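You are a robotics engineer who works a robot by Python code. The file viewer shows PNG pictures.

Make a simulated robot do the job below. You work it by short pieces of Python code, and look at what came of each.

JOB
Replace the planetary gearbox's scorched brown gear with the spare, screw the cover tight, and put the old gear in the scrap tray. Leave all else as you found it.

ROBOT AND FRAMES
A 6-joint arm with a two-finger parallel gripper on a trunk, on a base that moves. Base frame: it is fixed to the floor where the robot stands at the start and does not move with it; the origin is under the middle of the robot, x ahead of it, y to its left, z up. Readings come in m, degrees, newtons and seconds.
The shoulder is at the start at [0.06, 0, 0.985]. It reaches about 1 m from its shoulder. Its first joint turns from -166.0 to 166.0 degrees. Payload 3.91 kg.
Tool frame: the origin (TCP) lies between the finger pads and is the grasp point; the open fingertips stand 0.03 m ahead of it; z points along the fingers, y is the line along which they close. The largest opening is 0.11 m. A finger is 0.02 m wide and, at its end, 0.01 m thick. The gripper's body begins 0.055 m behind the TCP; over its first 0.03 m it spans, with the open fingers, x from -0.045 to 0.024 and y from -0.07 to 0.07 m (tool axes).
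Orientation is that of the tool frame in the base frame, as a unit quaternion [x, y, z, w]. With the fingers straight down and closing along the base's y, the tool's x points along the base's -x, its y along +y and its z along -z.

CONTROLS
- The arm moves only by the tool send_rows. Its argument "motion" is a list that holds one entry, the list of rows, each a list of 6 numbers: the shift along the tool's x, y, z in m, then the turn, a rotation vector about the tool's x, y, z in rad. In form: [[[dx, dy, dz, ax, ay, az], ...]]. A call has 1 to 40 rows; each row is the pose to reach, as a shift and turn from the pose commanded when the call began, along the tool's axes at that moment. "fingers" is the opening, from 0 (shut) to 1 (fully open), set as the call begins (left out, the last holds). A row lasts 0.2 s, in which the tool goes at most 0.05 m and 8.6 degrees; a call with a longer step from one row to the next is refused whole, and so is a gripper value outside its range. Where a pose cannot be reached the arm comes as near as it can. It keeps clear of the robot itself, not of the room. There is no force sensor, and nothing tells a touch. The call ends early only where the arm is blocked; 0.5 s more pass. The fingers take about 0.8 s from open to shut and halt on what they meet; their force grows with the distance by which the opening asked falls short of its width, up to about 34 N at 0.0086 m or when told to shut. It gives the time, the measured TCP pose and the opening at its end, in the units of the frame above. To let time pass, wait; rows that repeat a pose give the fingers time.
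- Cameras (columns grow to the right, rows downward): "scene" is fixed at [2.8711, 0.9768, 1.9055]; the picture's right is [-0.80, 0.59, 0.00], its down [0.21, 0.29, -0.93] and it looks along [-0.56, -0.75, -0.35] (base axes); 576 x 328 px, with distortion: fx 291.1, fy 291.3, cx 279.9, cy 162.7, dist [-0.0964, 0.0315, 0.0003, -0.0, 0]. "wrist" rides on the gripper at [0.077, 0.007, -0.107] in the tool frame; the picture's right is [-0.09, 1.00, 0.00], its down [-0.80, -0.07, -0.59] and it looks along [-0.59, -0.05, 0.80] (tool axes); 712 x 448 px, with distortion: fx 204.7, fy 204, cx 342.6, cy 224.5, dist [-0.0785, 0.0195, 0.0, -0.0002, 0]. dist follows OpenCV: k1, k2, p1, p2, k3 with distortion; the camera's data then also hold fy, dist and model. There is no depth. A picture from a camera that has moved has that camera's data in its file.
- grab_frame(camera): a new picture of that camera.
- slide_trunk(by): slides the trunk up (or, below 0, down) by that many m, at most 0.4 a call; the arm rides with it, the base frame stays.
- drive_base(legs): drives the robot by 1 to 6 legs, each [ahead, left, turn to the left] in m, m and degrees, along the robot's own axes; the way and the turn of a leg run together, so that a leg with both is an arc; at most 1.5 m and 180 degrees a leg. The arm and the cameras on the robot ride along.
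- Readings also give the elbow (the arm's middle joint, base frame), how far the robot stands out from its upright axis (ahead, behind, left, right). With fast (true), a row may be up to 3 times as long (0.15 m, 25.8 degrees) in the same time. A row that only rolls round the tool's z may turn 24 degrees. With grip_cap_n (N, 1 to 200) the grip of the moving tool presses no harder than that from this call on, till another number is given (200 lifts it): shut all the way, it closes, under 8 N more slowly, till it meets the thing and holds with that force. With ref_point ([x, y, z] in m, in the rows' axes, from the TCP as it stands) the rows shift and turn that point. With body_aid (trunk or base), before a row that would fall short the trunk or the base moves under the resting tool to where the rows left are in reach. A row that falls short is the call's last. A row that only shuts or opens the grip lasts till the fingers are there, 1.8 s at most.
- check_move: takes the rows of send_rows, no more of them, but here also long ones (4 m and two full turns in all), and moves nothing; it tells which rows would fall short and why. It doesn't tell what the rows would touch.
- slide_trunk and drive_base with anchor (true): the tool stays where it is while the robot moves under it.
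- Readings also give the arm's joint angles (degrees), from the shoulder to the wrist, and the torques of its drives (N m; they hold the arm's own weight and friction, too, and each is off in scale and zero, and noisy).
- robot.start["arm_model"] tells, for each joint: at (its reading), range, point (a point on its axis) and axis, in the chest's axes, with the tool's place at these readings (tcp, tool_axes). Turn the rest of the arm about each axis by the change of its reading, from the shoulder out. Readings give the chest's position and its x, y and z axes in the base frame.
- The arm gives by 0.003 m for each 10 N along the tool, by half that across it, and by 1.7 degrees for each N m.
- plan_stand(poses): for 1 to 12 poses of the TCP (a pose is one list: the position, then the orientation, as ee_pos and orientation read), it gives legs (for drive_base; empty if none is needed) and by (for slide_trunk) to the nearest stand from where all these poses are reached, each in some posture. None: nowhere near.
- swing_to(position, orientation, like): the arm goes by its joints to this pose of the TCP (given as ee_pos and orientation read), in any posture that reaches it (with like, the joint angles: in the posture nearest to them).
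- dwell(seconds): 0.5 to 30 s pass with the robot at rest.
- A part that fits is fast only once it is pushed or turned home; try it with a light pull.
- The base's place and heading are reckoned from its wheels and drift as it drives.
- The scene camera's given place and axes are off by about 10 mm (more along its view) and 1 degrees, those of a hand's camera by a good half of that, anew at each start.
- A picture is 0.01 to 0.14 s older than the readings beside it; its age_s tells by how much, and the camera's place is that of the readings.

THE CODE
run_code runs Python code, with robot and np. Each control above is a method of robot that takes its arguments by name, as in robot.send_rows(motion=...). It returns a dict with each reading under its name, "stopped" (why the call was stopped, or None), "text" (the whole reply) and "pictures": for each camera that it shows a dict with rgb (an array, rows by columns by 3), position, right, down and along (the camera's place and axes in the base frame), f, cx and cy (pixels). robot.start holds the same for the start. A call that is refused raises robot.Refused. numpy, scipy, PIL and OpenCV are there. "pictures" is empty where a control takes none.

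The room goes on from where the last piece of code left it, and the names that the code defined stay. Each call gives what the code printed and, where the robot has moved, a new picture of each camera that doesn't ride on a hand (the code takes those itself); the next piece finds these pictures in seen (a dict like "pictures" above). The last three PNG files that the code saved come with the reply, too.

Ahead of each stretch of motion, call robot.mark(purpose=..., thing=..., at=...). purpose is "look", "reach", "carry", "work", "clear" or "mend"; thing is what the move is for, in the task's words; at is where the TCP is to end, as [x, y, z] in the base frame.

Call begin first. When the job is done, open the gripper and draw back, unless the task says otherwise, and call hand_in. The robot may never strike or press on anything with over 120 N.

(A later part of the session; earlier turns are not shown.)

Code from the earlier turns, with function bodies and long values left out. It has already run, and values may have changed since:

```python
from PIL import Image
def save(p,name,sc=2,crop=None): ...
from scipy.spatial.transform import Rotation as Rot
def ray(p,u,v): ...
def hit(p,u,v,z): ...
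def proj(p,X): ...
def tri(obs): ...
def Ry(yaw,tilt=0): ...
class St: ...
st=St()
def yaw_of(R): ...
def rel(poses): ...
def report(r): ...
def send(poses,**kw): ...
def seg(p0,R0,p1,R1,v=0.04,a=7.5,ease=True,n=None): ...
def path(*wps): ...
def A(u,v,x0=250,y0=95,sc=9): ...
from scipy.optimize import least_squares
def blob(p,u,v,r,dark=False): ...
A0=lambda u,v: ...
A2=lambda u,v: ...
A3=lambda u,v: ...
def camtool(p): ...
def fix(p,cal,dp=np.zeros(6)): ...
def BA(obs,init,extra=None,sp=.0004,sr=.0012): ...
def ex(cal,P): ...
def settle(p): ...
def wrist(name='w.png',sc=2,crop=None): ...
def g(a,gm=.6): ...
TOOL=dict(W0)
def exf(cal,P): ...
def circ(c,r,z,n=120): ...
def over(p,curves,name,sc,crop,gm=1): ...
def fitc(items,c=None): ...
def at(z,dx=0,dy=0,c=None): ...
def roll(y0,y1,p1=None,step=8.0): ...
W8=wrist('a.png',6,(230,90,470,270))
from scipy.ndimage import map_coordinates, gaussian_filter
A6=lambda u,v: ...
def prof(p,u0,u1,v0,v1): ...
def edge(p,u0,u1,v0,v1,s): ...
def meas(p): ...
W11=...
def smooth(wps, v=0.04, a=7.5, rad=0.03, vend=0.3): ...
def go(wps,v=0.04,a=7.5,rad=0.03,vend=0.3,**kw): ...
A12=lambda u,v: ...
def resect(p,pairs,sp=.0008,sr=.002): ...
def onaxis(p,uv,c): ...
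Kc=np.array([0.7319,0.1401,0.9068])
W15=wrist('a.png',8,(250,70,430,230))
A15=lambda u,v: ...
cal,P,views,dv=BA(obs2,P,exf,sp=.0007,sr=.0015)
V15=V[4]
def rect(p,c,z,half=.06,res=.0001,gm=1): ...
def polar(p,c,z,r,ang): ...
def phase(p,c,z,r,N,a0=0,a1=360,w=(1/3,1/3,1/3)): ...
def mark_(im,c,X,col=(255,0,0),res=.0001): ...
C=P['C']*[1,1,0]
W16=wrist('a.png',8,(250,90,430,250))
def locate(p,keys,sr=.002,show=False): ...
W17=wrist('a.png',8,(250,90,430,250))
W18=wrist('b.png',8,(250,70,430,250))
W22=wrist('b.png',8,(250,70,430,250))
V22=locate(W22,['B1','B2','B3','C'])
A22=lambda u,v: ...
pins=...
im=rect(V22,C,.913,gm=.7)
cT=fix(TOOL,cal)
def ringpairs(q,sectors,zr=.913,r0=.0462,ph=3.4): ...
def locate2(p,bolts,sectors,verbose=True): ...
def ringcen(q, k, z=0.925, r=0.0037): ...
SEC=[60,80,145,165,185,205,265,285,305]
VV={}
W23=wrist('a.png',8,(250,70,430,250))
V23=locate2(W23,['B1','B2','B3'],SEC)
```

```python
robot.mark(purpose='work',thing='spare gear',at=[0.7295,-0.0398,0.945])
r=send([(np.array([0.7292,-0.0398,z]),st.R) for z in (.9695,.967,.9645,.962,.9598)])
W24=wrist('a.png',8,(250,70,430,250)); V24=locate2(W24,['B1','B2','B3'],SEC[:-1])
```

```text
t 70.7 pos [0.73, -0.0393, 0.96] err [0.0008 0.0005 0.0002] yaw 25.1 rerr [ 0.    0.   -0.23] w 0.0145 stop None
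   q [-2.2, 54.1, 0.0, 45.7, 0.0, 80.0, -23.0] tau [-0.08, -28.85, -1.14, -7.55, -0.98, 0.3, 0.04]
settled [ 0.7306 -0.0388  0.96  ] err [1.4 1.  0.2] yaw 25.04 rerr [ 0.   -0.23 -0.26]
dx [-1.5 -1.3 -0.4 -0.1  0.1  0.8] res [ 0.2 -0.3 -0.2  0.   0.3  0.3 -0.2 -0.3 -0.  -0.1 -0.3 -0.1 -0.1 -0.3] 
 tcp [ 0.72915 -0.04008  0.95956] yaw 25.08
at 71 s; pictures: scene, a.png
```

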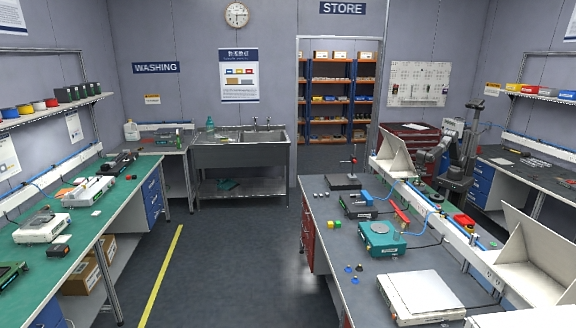

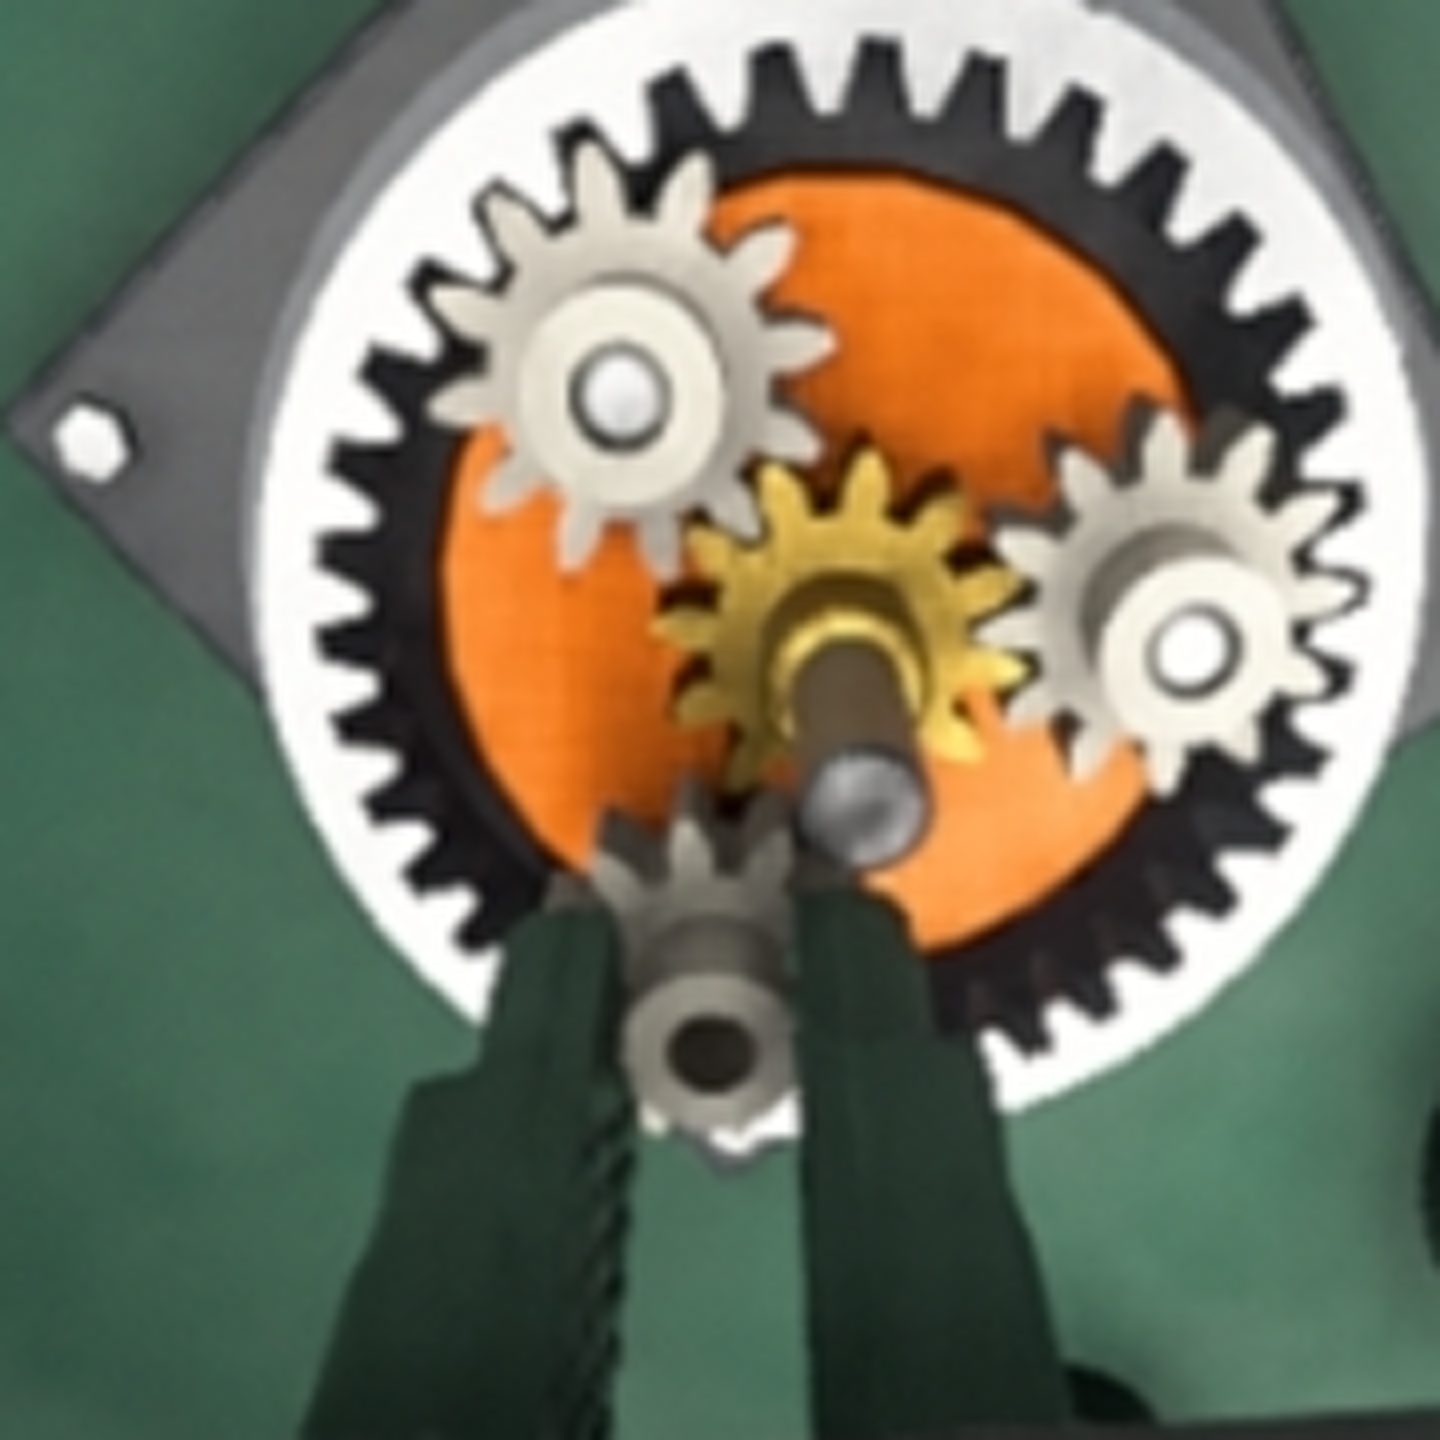

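```python
r=send([(np.array([0.7295,-0.0394,z]),st.R) for z in (.9580,.9560,.9535,.951,.9485,.946,.944,.9425)])
W25=wrist('a.png',8,(250,90,430,250)); V25=locate2(W25,['B1','B2','B3'],SEC[:-1])
```

```text
t 72.5 pos [0.7298, -0.0398, 0.9467] err [ 0.0003 -0.0004  0.0042] yaw 25.2 rerr [-0.15 -0.39 -0.12] w 0.0145 stop None
   q [-2.2, 54.8, 0.0, 46.9, -0.1, 77.9, -23.0] tau [0.11, -23.44, -1.41, -5.16, -0.85, 0.21, 0.05]
settled [ 0.7293 -0.0391  0.9452] err [-0.2  0.3  2.7] yaw 25.09 rerr [-0.01 -0.47 -0.21]
dx [-0.3 -1.   0.5 -0.4  0.   0.5] res [ 0.1 -0.2 -0.4  0.2 -0.3 -0.  -0.4 -0.3 -0.1  0.2 -0.2 -0.1 -0.1 -0.5] 
 tcp [ 0.72899 -0.04005  0.94571] yaw 25.12
at 73 s; pictures: scene, a.png
```

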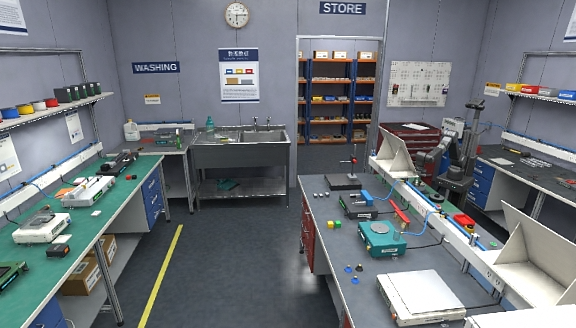

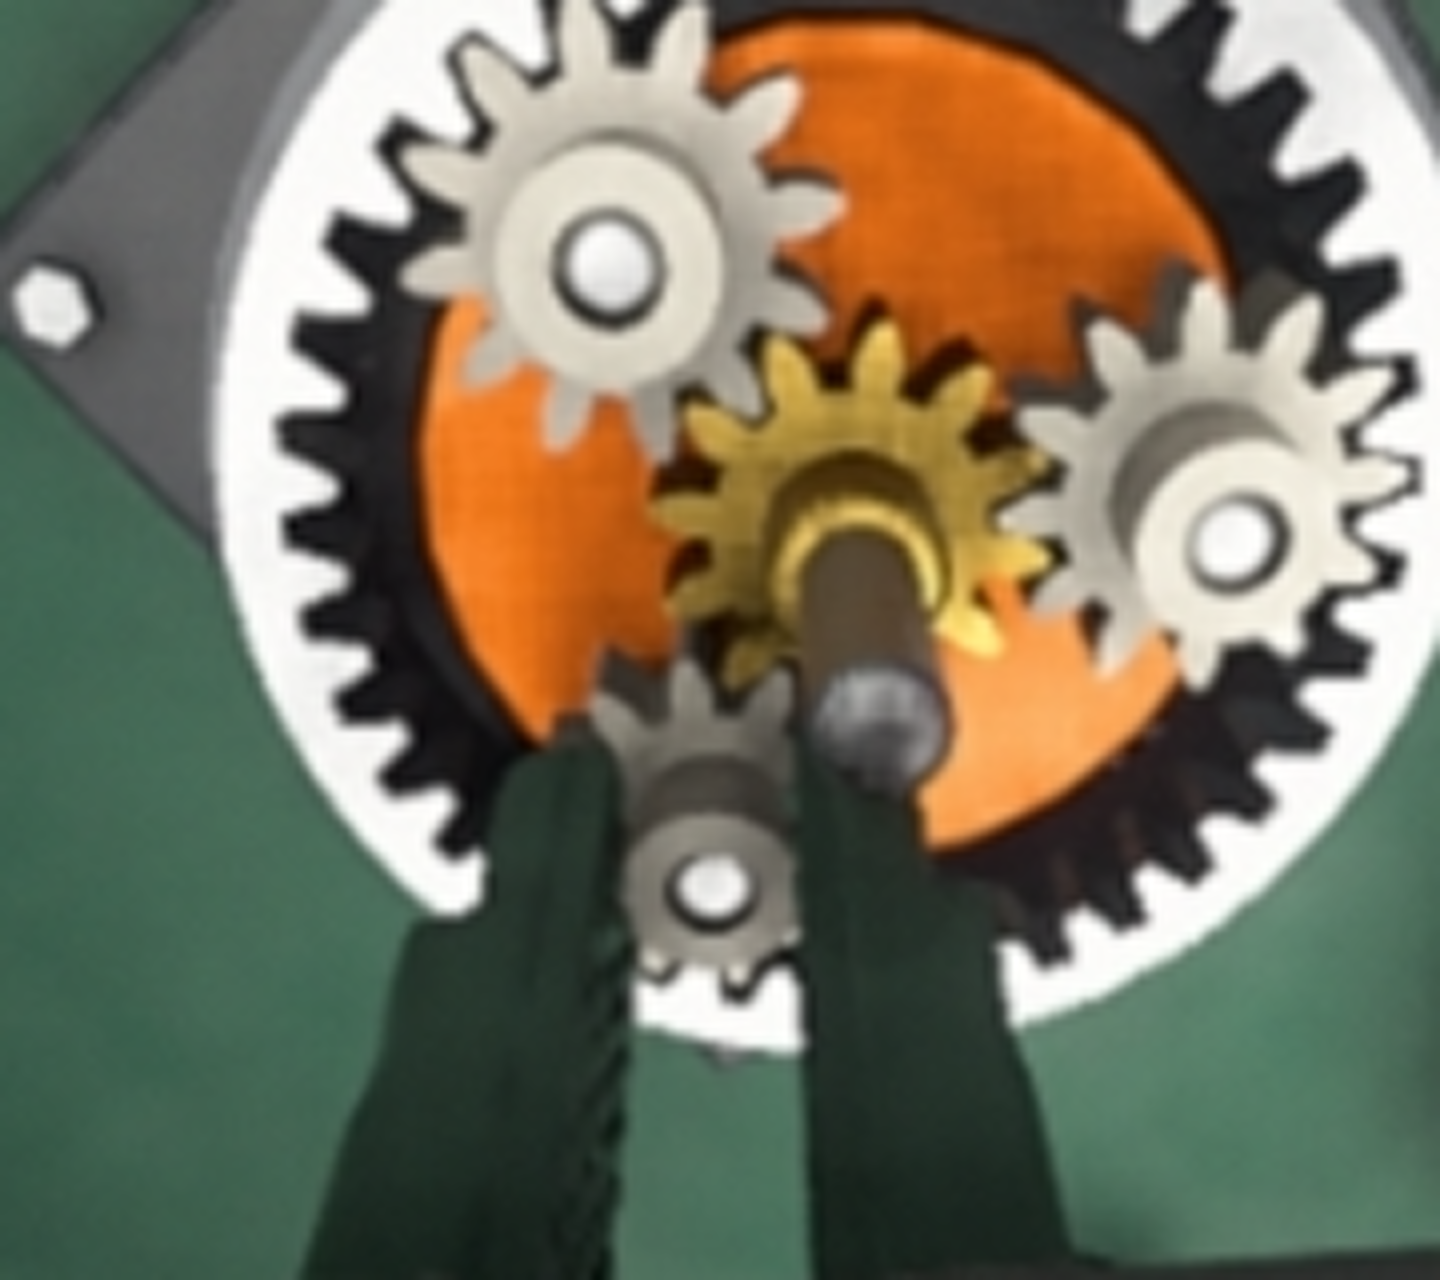

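```python
robot.mark(purpose='clear',thing='spare gear',at=[0.7295,-0.0394,0.995])
r=send([(np.array([0.7295,-0.0394,0.9455]),st.R)],fingers=0.27)
r=go([(np.array([0.7295,-0.0394,0.995]),25.3)],v=0.025)
W26=wrist('a.png',8,(250,70,430,230)); V26=locate2(W26,['B1','B2','B3'],SEC)
im=rect(V26,C,.913,gm=.8)
for k in ('P1','P2','P3'): mark_(im,C,circ(P[k],.0175,0,60))
Image.fromarray(im).save('b.png')
```

```text
t 73.1 pos [0.7302, -0.0393, 0.9468] err [0.0007 0.0001 0.0013] yaw 25.3 rerr [ 0.14 -0.09 -0.01] w 0.0294 stop None
   q [-2.2, 54.9, 0.0, 46.5, 0.1, 78.5, -23.0] tau [0.01, -26.34, -1.01, -7.54, -0.89, 0.17, 0.05]
4 rows
t 74.3 pos [0.7306, -0.0396, 0.9971] err [ 0.0011 -0.0002  0.0021] yaw 25.3 rerr [ 0.25 -0.06 -0.01] w 0.0298 stop None
   q [-2.1, 52.7, 0.0, 42.4, 0.2, 84.8, -23.1] tau [-1.39, -28.15, -1.25, -8.53, -1.0, 0.32, 0.03]
settled [ 0.7299 -0.039   0.9957] err [0.4 0.4 0.7] yaw 25.16 rerr [ 0.18 -0.01 -0.14]
dx [-0.3 -1.1  0.1 -0.  -0.1 -0.2] res [ 0.5 -0.1 -0.3  0.6 -0.3  0.2 -0.3  0.3  0.1 -0.3 -0.2 -0.   0.5  0.4
 -0.6] 
 tcp [ 0.72951 -0.04016  0.99575] yaw 25.14
at 74 s; pictures: scene, a.png, b.png
```

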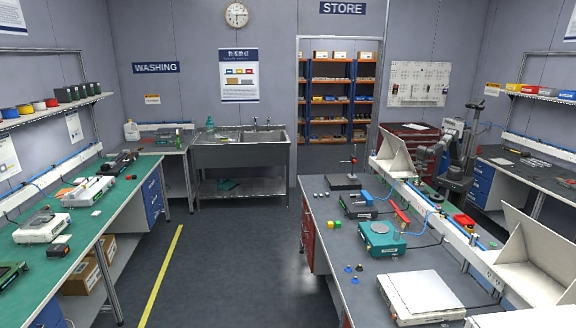

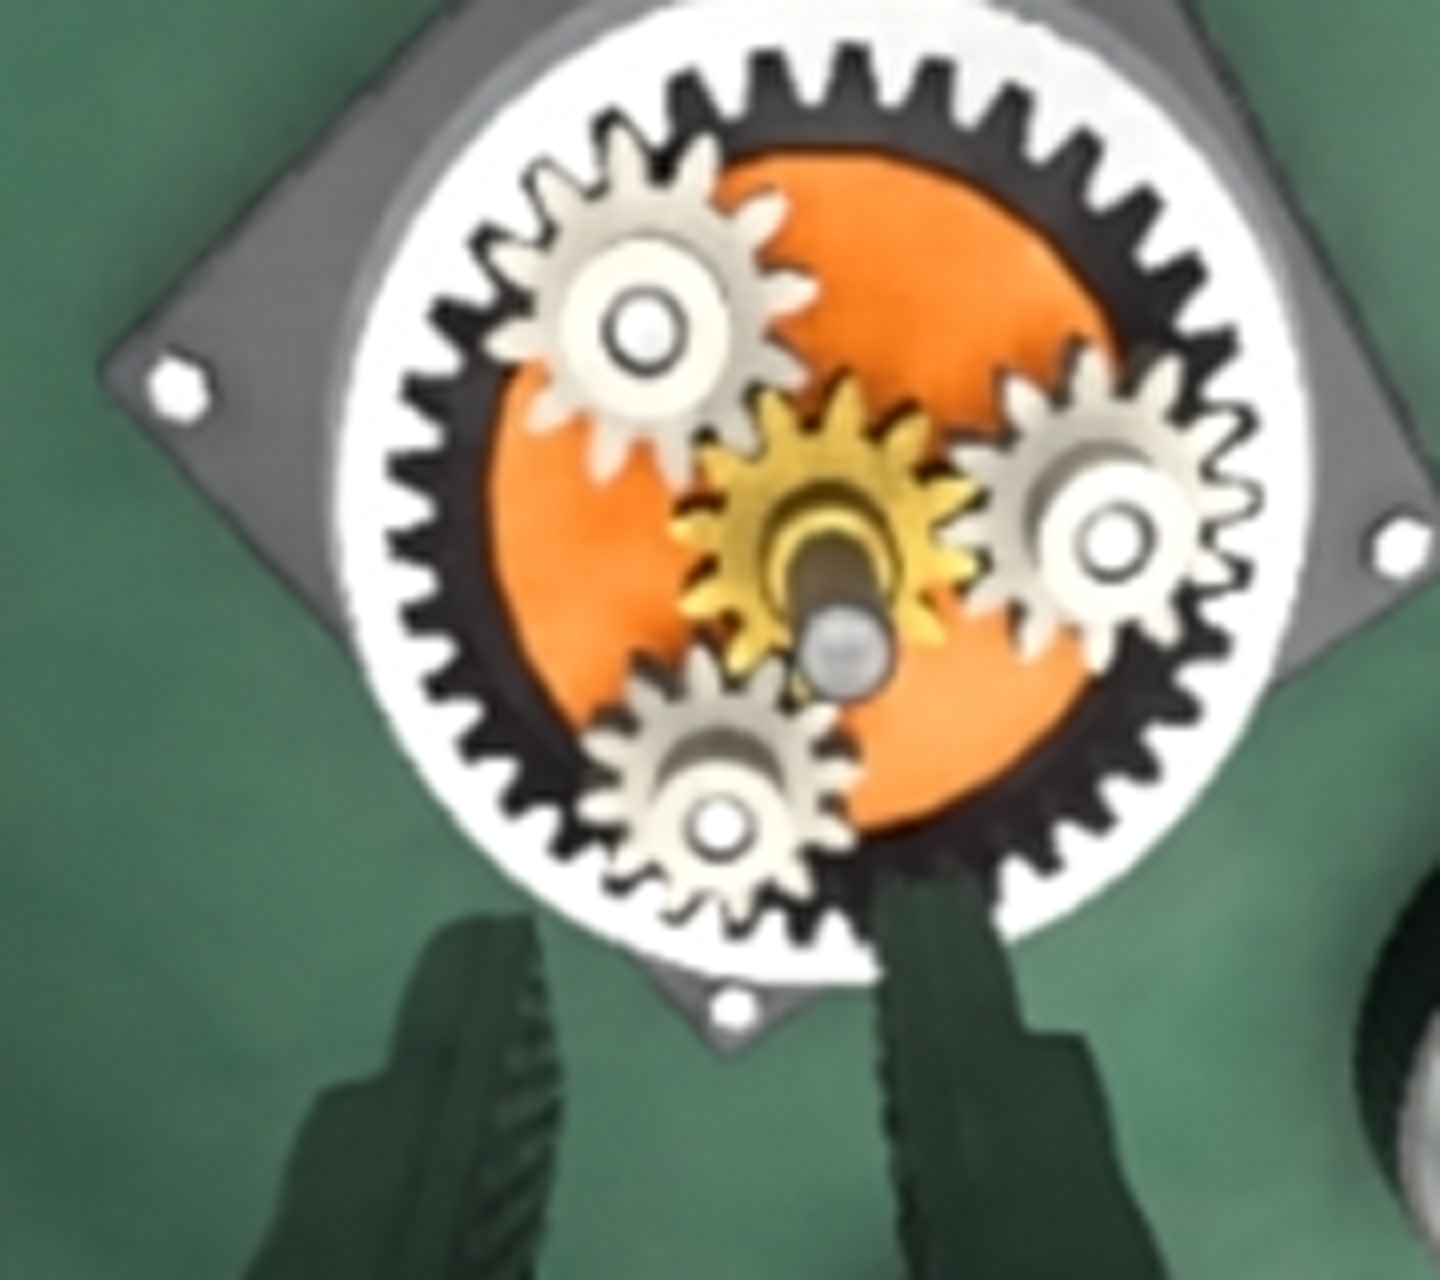

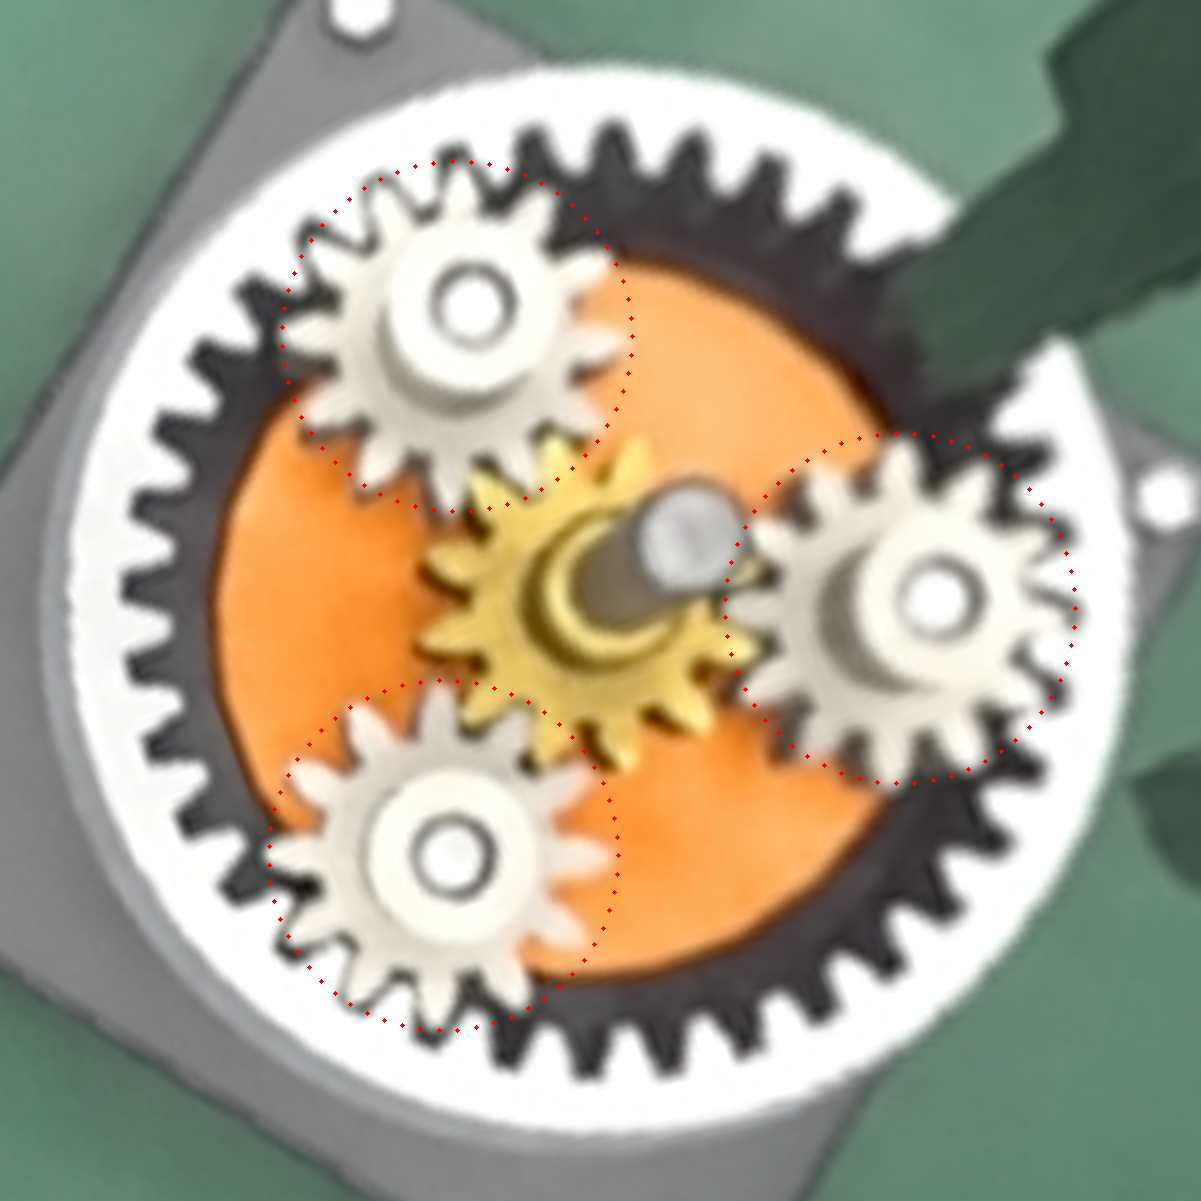

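```python
for nm,q,uv in (('26',V26,A15(844,654)),('23',V23,A22(864,750)),('22',VV['22'],A22(821,602)),('15',VV['15'],A15(846,718))): print(nm,((hit(q,*uv,.9519)-P['C'])*1e3).round(2))
robot.mark(purpose='reach',thing='gearbox cover',at=[0.7319,0.1401,0.9065])
r=go([(at(1.0,0,-.03,c=Kc),85),(at(0.935,c=Kc),100)],v=0.035,a=8,rad=0.04,fingers=0.5)
W27=wrist('a.png',6,(230,70,470,260))
```

```text
26 [-0.83 -0.17 -0.02]
23 [-0.72 -0.2  -0.02]
22 [-0.94 -0.22 -0.02]
15 [ 0.2  -0.09 -0.02]
12 rows
t 77.5 pos [0.7322, 0.1407, 0.9364] err [0.0003 0.0006 0.0014] yaw 100.0 rerr [ 0.32  0.03 -0.02] w 0.0557 stop None
   q [-17.2, 57.6, 0.0, 42.9, 0.3, 79.3, -82.8] tau [-0.03, -28.94, -0.77, -8.72, -1.09, 0.22, 0.04]
settled [0.7332 0.1416 0.9353] err [1.3 1.5 0.3] yaw 99.84 rerr [ 0.43 -0.03 -0.16]
at 78 s; pictures: scene, a.png
```

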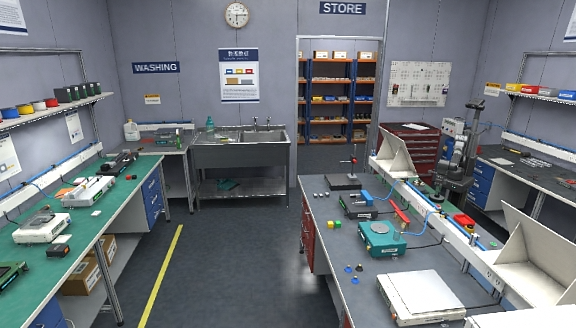

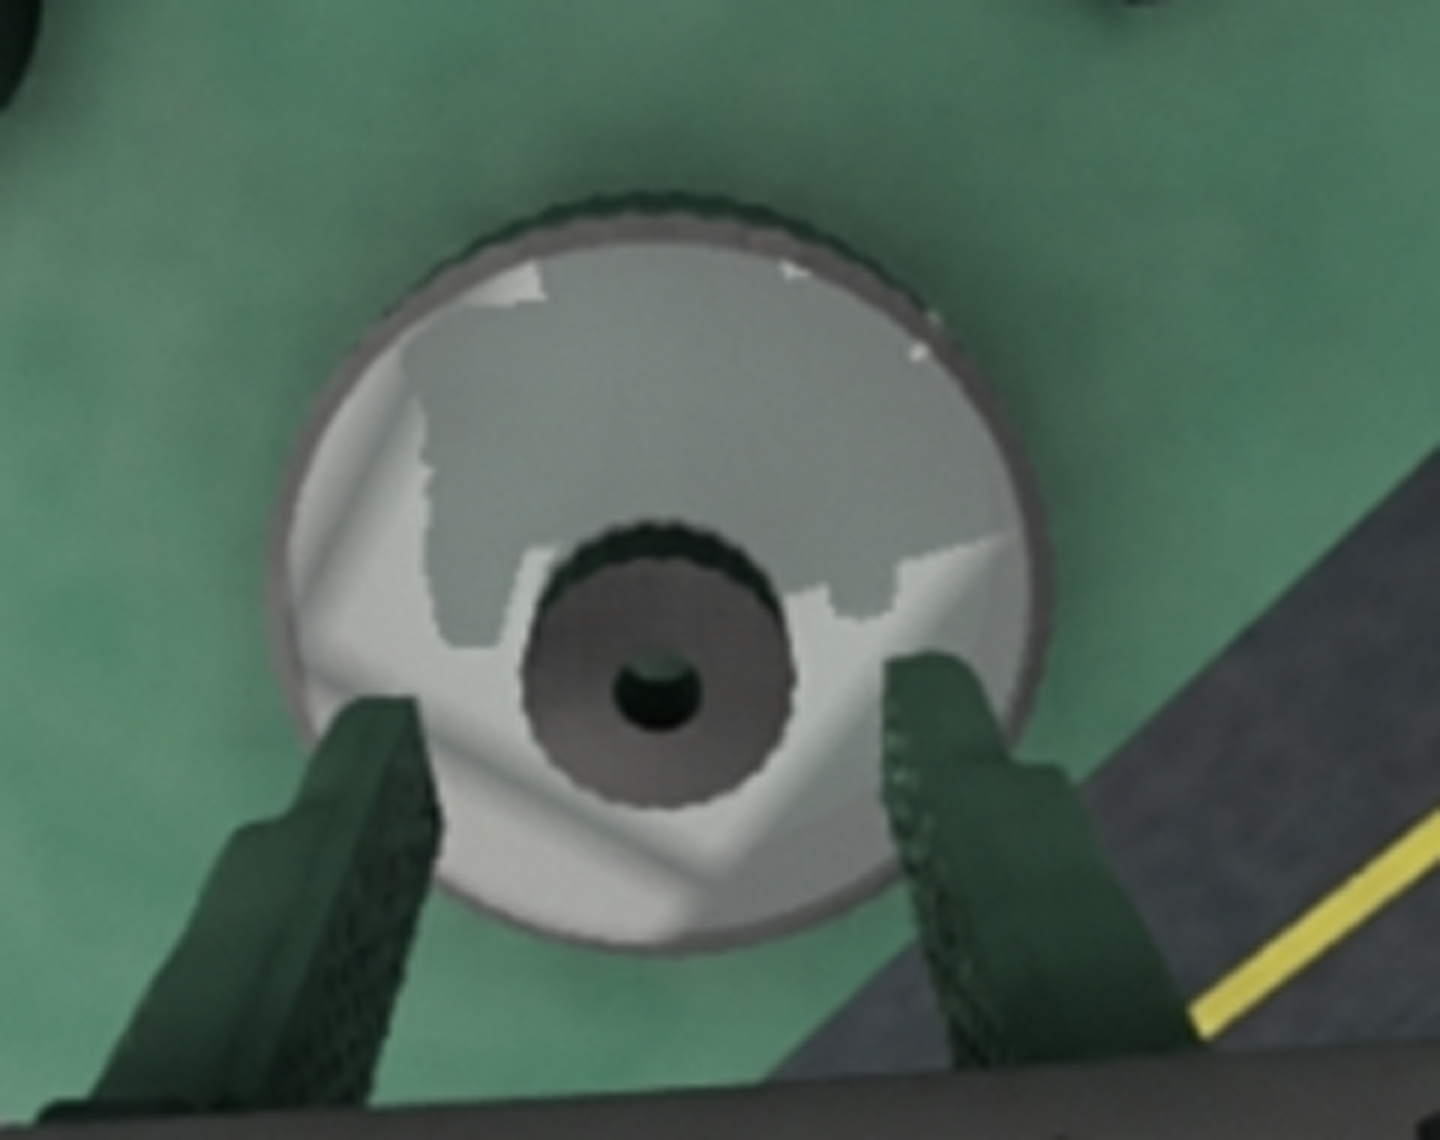

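```python
def bosspts(q,z,c0,r0=.0186,angs=None):
    # fit the far half and sides of the boss top's outline
    pts=[]
    for a_ in angs:
        rs=np.arange(r0-.003,r0+.003,.00005); X=np.stack([c0[0]+rs*np.cos(a_),c0[1]+rs*np.sin(a_),np.full(len(rs),z)],1); uv=proj(q,X)
        f=map_coordinates(q['rgb'].astype(float).mean(2),[uv[:,1],uv[:,0]],order=3); dd=np.gradient(f); dd=np.clip(dd-.6*dd.max(),0,None); pts.append((X*dd[:,None]).sum(0)/dd.sum())
    pts=np.array(pts); s=least_squares(lambda x:np.linalg.norm(pts[:,:2]-x[:2],axis=1)-x[2],[c0[0],c0[1],r0],x_scale=1e-3); return s.x
q=fix(W27,cal); c0=hit(q,*A2(658,690),.8873); b_=bosspts(q,.8873,c0,angs=np.radians(100+np.arange(-95,96,5))); print(c0,b_,'rel tcp',((b_[:2]-W27['ee'][:2])*1e3).round(2))
Kt=st.p+np.r_[b_[:2]-W27['ee'][:2],0]; print(Kt)
r=go([(at(0.9063,c=Kt),100)],v=0.012)
W28=wrist(None)
r=send([(st.p,st.R)],fingers=0.0)
W29=wrist('a.png',6,(230,90,470,270))
```

```text
[0.7330924  0.14240244 0.8873    ] [0.73312703 0.14277239 0.0186135 ] rel tcp [-0.11  1.12]
[0.73179321 0.14122495 0.935     ]
5 rows
t 78.9 pos [0.7321, 0.1409, 0.9065] err [ 0.0003 -0.0003  0.0002] yaw 100.0 rerr [ 0.32  0.03 -0.02] w 0.0557 stop None
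   q [-17.2, 59.3, 0.0, 44.4, 0.3, 76.1, -82.7] tau [-0.28, -27.32, -0.94, -7.52, -0.94, -0.02, -0.05]
settled [0.7331 0.1413 0.9069] err [1.3 0.1 0.6] yaw 99.81 rerr [ 0.42 -0.06 -0.19]
t 80.0 pos [0.7326, 0.1412, 0.906] err [ 0.0008 -0.     -0.0003] yaw 100.0 rerr [ 0.25 -0.06 -0.02] w 0.0361 stop None
   q [-17.2, 59.3, 0.0, 44.3, 0.2, 76.1, -82.8] tau [-0.2, -27.6, -1.28, -7.07, -0.66, -0.16, 0.04]
settled [0.7336 0.1412 0.9064] err [1.8 0.  0.1] yaw 99.90 rerr [ 0.26 -0.05 -0.1 ]
at 80 s; pictures: scene, a.png
```

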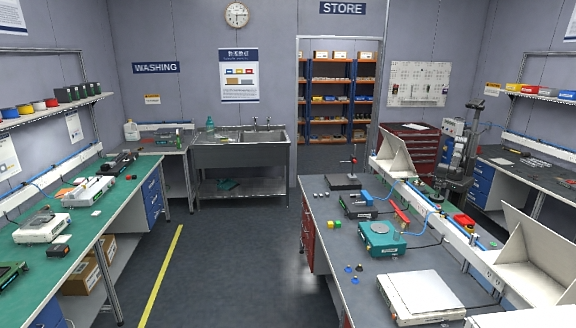

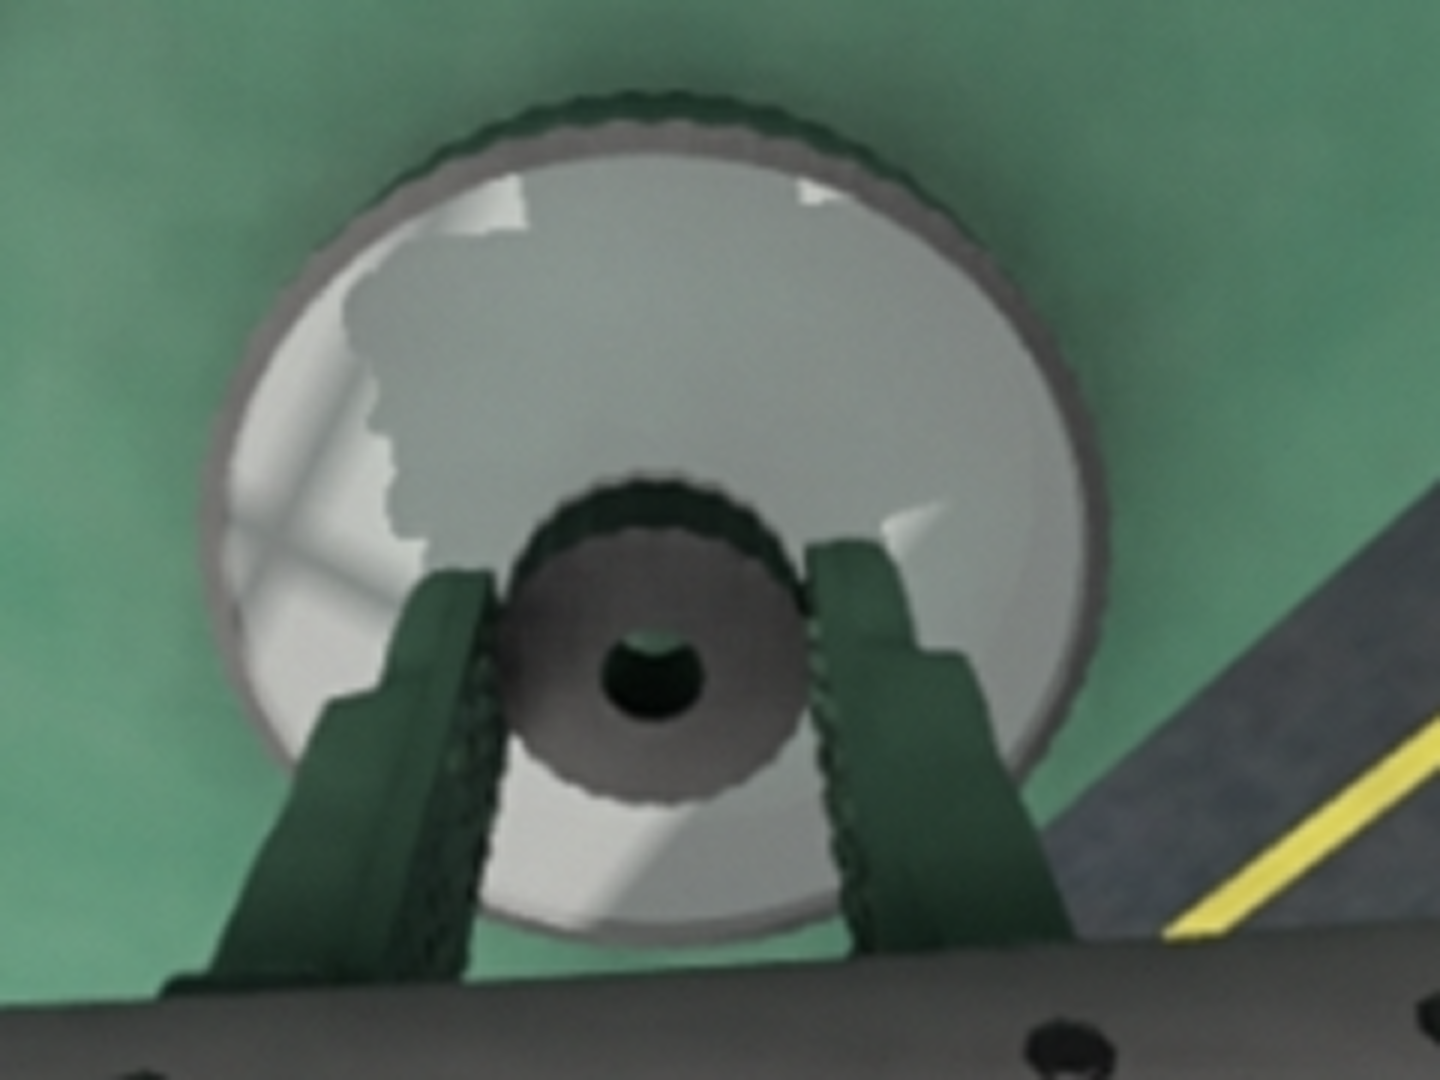

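```python
robot.mark(purpose='carry',thing='gearbox cover',at=[0.70,-0.0384,0.9665])
r=go([(at(1.04,c=Kt),120),(at(1.04,-.0005,0),165),(at(0.998,-.0005,0),167)],v=0.032,a=8,rad=[0.05,0.018])
W30=wrist('a.png',6,(230,50,470,270))
```

```text
13 rows
t 83.5 pos [0.7004, -0.0377, 0.9988] err [0.0009 0.0007 0.0008] yaw 167.0 rerr [0.13 0.1  0.03] w 0.0361 stop None
   q [-2.5, 48.4, 0.0, 50.2, 0.2, 81.4, -164.5] tau [-1.03, -27.37, -1.37, -8.19, -1.18, 0.04, 0.09]
settled [ 0.6999 -0.0364  0.9973] err [ 0.4  2.  -0.7] yaw 166.93 rerr [ 0.25  0.11 -0.07]
at 84 s; pictures: scene, a.png
```

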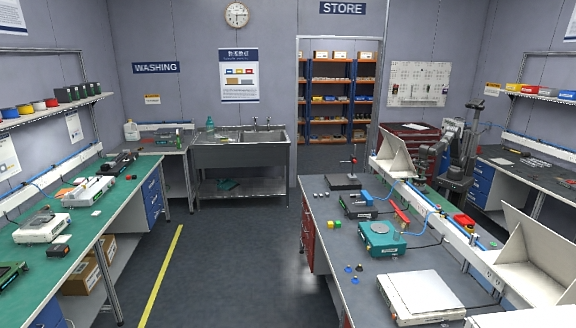

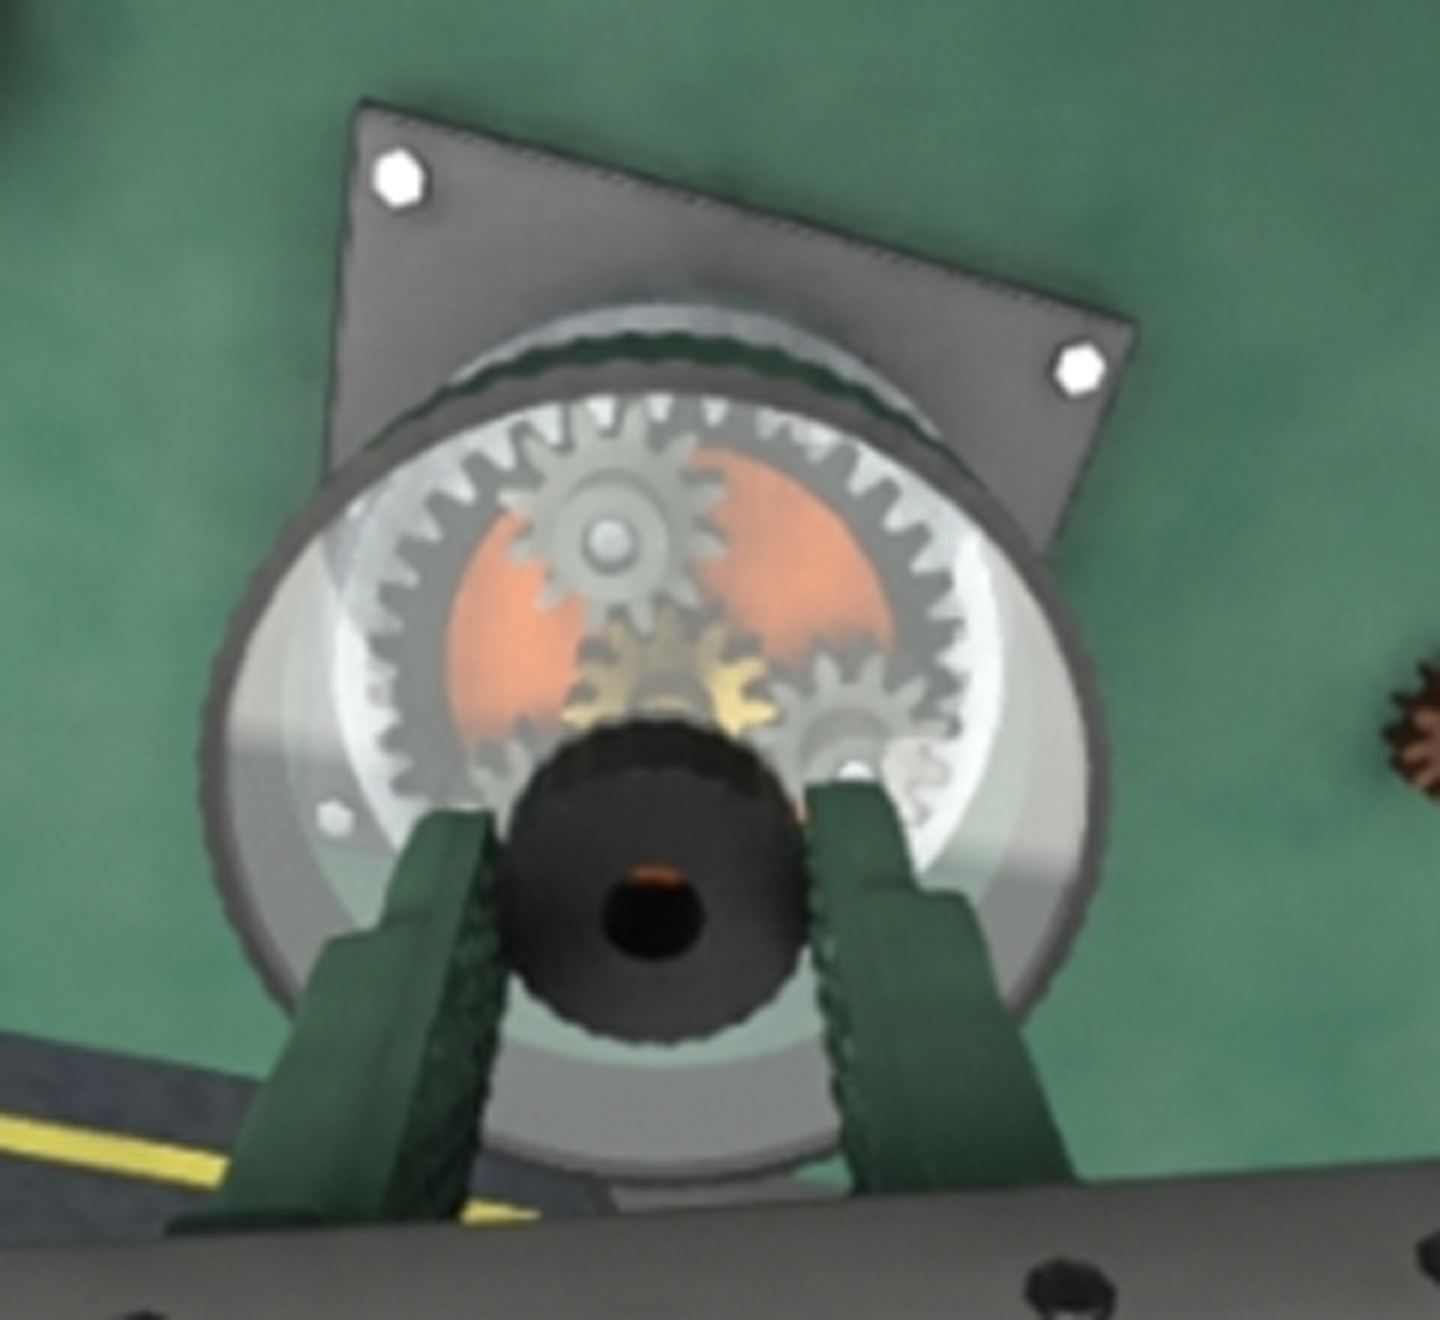

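```python
V30=locate2(W30,['B4','B3'],[20,40,60,-50,-70,-90])
V11=locate2(W11,['B4','B3'],[20,40,60,-50,-70,-90])
V8=locate2(W8,['B4','B3'],[20,40,60,-50,-70,-90])
for nm,p,q,zt in (('11',W11,V11,V11['tcp'][2]-.9435-.003),('8',W8,V8,V8['tcp'][2]-.9435-.0015),('30',W30,V30,.0191)):
    pt=dict(cT); pt['rgb']=p['rgb']; b_=bosspts(pt,zt,[0,0],angs=np.radians(180+np.arange(-50,51,4)))
    hx=hit(pt,338.3,edge(p,334,342,219,228,1),zt)[0]+.0186
    X=q['tcp']+q['Rt'].apply([hx,-.0001,zt]); print(nm,'zt',round(zt,4),'boss x in tool',round(hx*1e3,2),(b_*1e3).round(2),'boss-C mm',((X-C)[:2]*1e3).round(2))
```

```text
dx [ 0.7 -1.3 -0.2 -0.3 -0.  -0.4] res [ 0.2 -0.1  0.4  0.3 -0.6 -0.3  2.3  0.6 -0.4  0.2] 
 tcp [ 0.70057 -0.03774  0.99707] yaw 166.91
dx [-0.7 -0.9 -1.1 -0.   0.3  0. ] res [ 0.3  0.2  0.2  0.8 -0.2  1.3 -1.2  0.1 -0.1 -0.7] 
 tcp [ 0.69962 -0.0386   0.96568] yaw 167.91
dx [ 1. -0.  0.  0.  0.  0.] res [-0.  -0.3  0.3  0.6 -0.1  1.  -1.2 -0.1 -0.2 -0.3] 
 tcp [ 0.70072 -0.03879  0.96385] yaw 168.27
11 zt 0.0192 boss x in tool 0.21 [-0.44 -0.17 18.16] boss-C mm [-0.16 -0.06]
8 zt 0.0189 boss x in tool -0.55 [-1.38 -0.08 18.06] boss-C mm [ 0.13 -0.12]
30 zt 0.0191 boss x in tool -0.15 [-0.62 -0.12 18.32] boss-C mm [0.4  0.89]
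at 84 s; pictures: none, as the robot has not moved
```

```python
Cc=st.p+[-.0008,-.0010,0]; print(Cc)
r=send([(at(z,c=Cc),st.R) for z in (.996,.992,.988,.984,.980,.976,.972,.969,.9665,.9645)])
W31=wrist('a.png',6,(230,90,470,270)); meas(W31); V31=locate2(W31,['B4','B3'],[20,40,60,-50,-70,-90])
```

```text
[ 0.69870746 -0.03942346  0.998     ]
t 85.7 pos [0.7003, -0.0373, 0.9671] err [0.0016 0.0021 0.0026] yaw 167.0 rerr [0.35 0.07 0.03] w 0.0361 stop None
   q [-2.2, 49.6, 0.0, 53.0, 0.4, 77.2, -164.8] tau [1.37, -24.04, -1.32, -5.71, -1.05, 0.6, -0.06]
settled [ 0.6995 -0.0377  0.9668] err [0.7 1.7 2.3] yaw 166.81 rerr [ 0.38  0.1  -0.19]
shaft low edge 211.32 boss low 223.45 ring outer 115.30
dx [ 0.7 -0.9 -0.4 -0.   0.1  0.5] res [ 0.5  0.2  0.5 -0.   0.   0.2 -1.3  0.1 -0.2 -1.3] 
 tcp [ 0.70014 -0.03863  0.96635] yaw 166.85
at 86 s; pictures: scene, a.png
```

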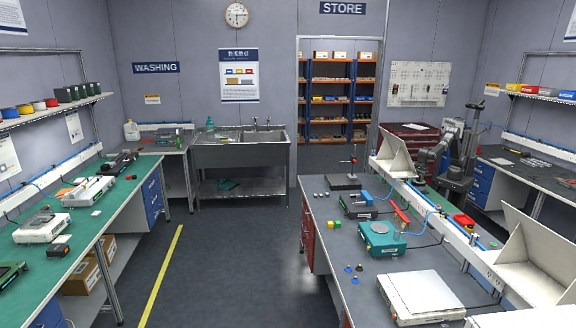

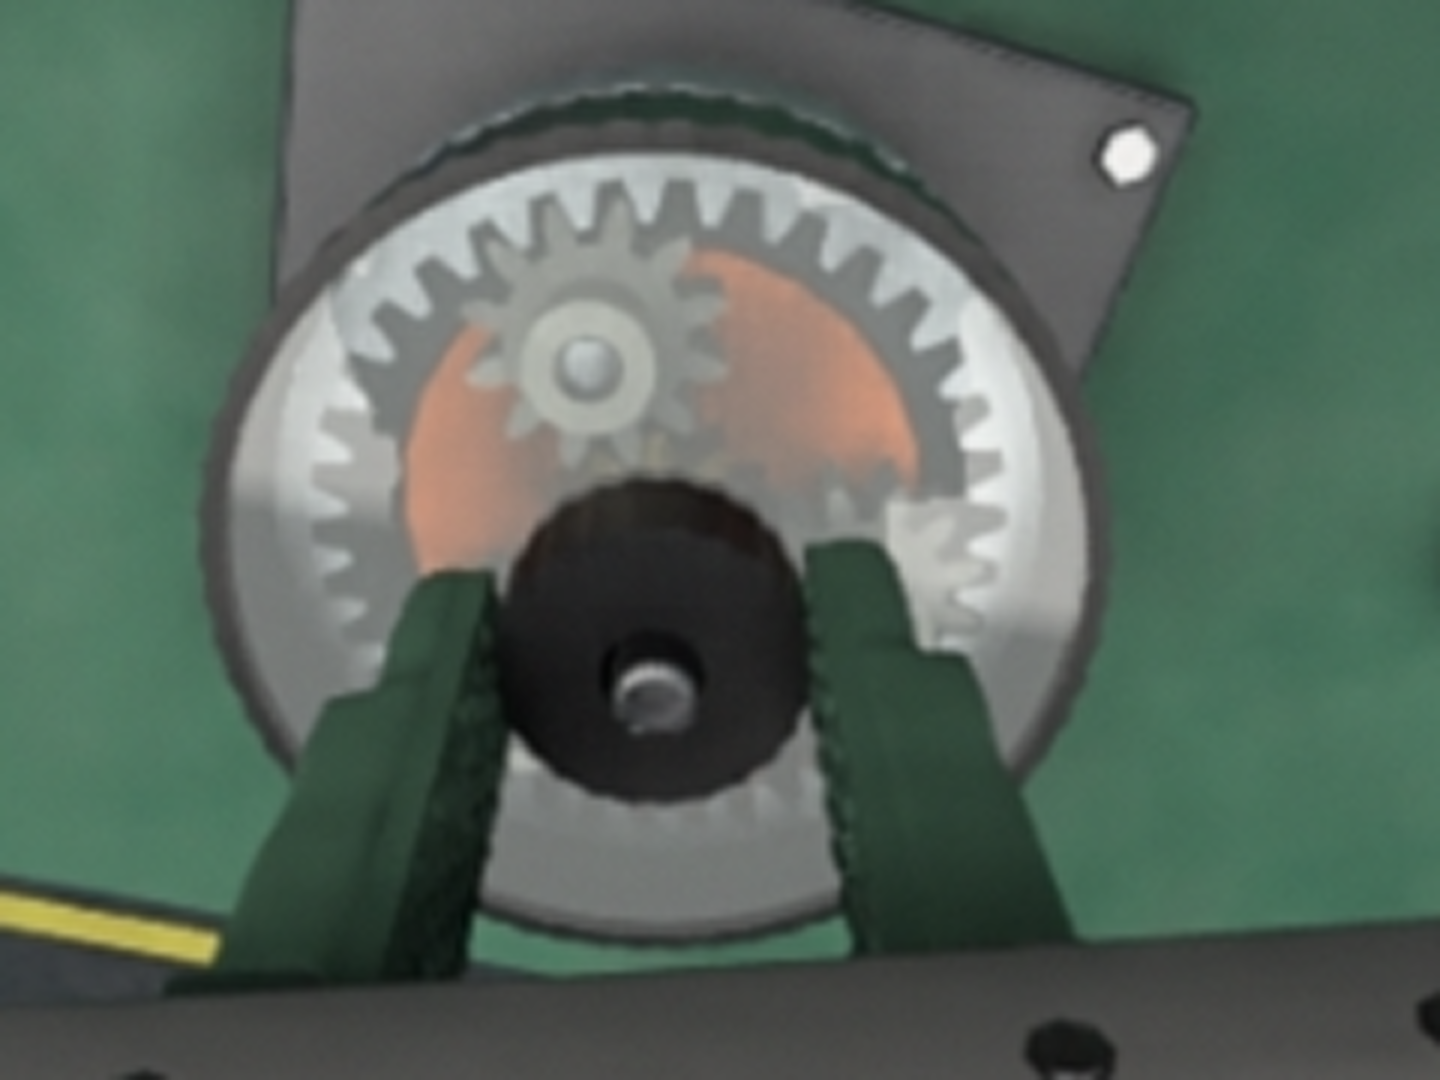

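```python
robot.mark(purpose='work',thing='gearbox cover',at=[0.70,-0.0384,0.9626])
Cc=np.array([0.6995,-0.0388,0])
r=send(roll(167,-165,at(0.9632,c=Cc),step=8.35))
W32=wrist('a.png',6,(230,90,470,270)); meas(W32); V32=locate2(W32,['B4','B3','B2'],[20,40,60,-50,-70,-90])
```

```text
t 94.1 pos [0.6998, -0.0384, 0.9649] err [0.0003 0.0004 0.0017] yaw -164.9 rerr [0.2  0.26 0.06] w 0.036 stop None
   q [-2.3, 49.8, 0.0, 53.0, 0.2, 77.2, 167.2] tau [0.24, -25.69, -1.08, -6.45, -1.06, 0.74, 0.05]
settled [ 0.7    -0.0391  0.9652] err [ 0.5 -0.3  2. ] yaw -165.07 rerr [ 0.14  0.21 -0.07]
shaft low edge 210.92 boss low 223.54 ring outer 115.30
dx [ 0.2  0.6 -0.9 -0.1  0.3  0.4] res [ 0.2  0.1  0.3  0.4  0.4  1.1  0.2 -0.2  0.1 -0.9 -0.2  0.1] 
 tcp [ 0.70017 -0.03843  0.96433] yaw -165.05
at 94 s; pictures: scene, a.png
```

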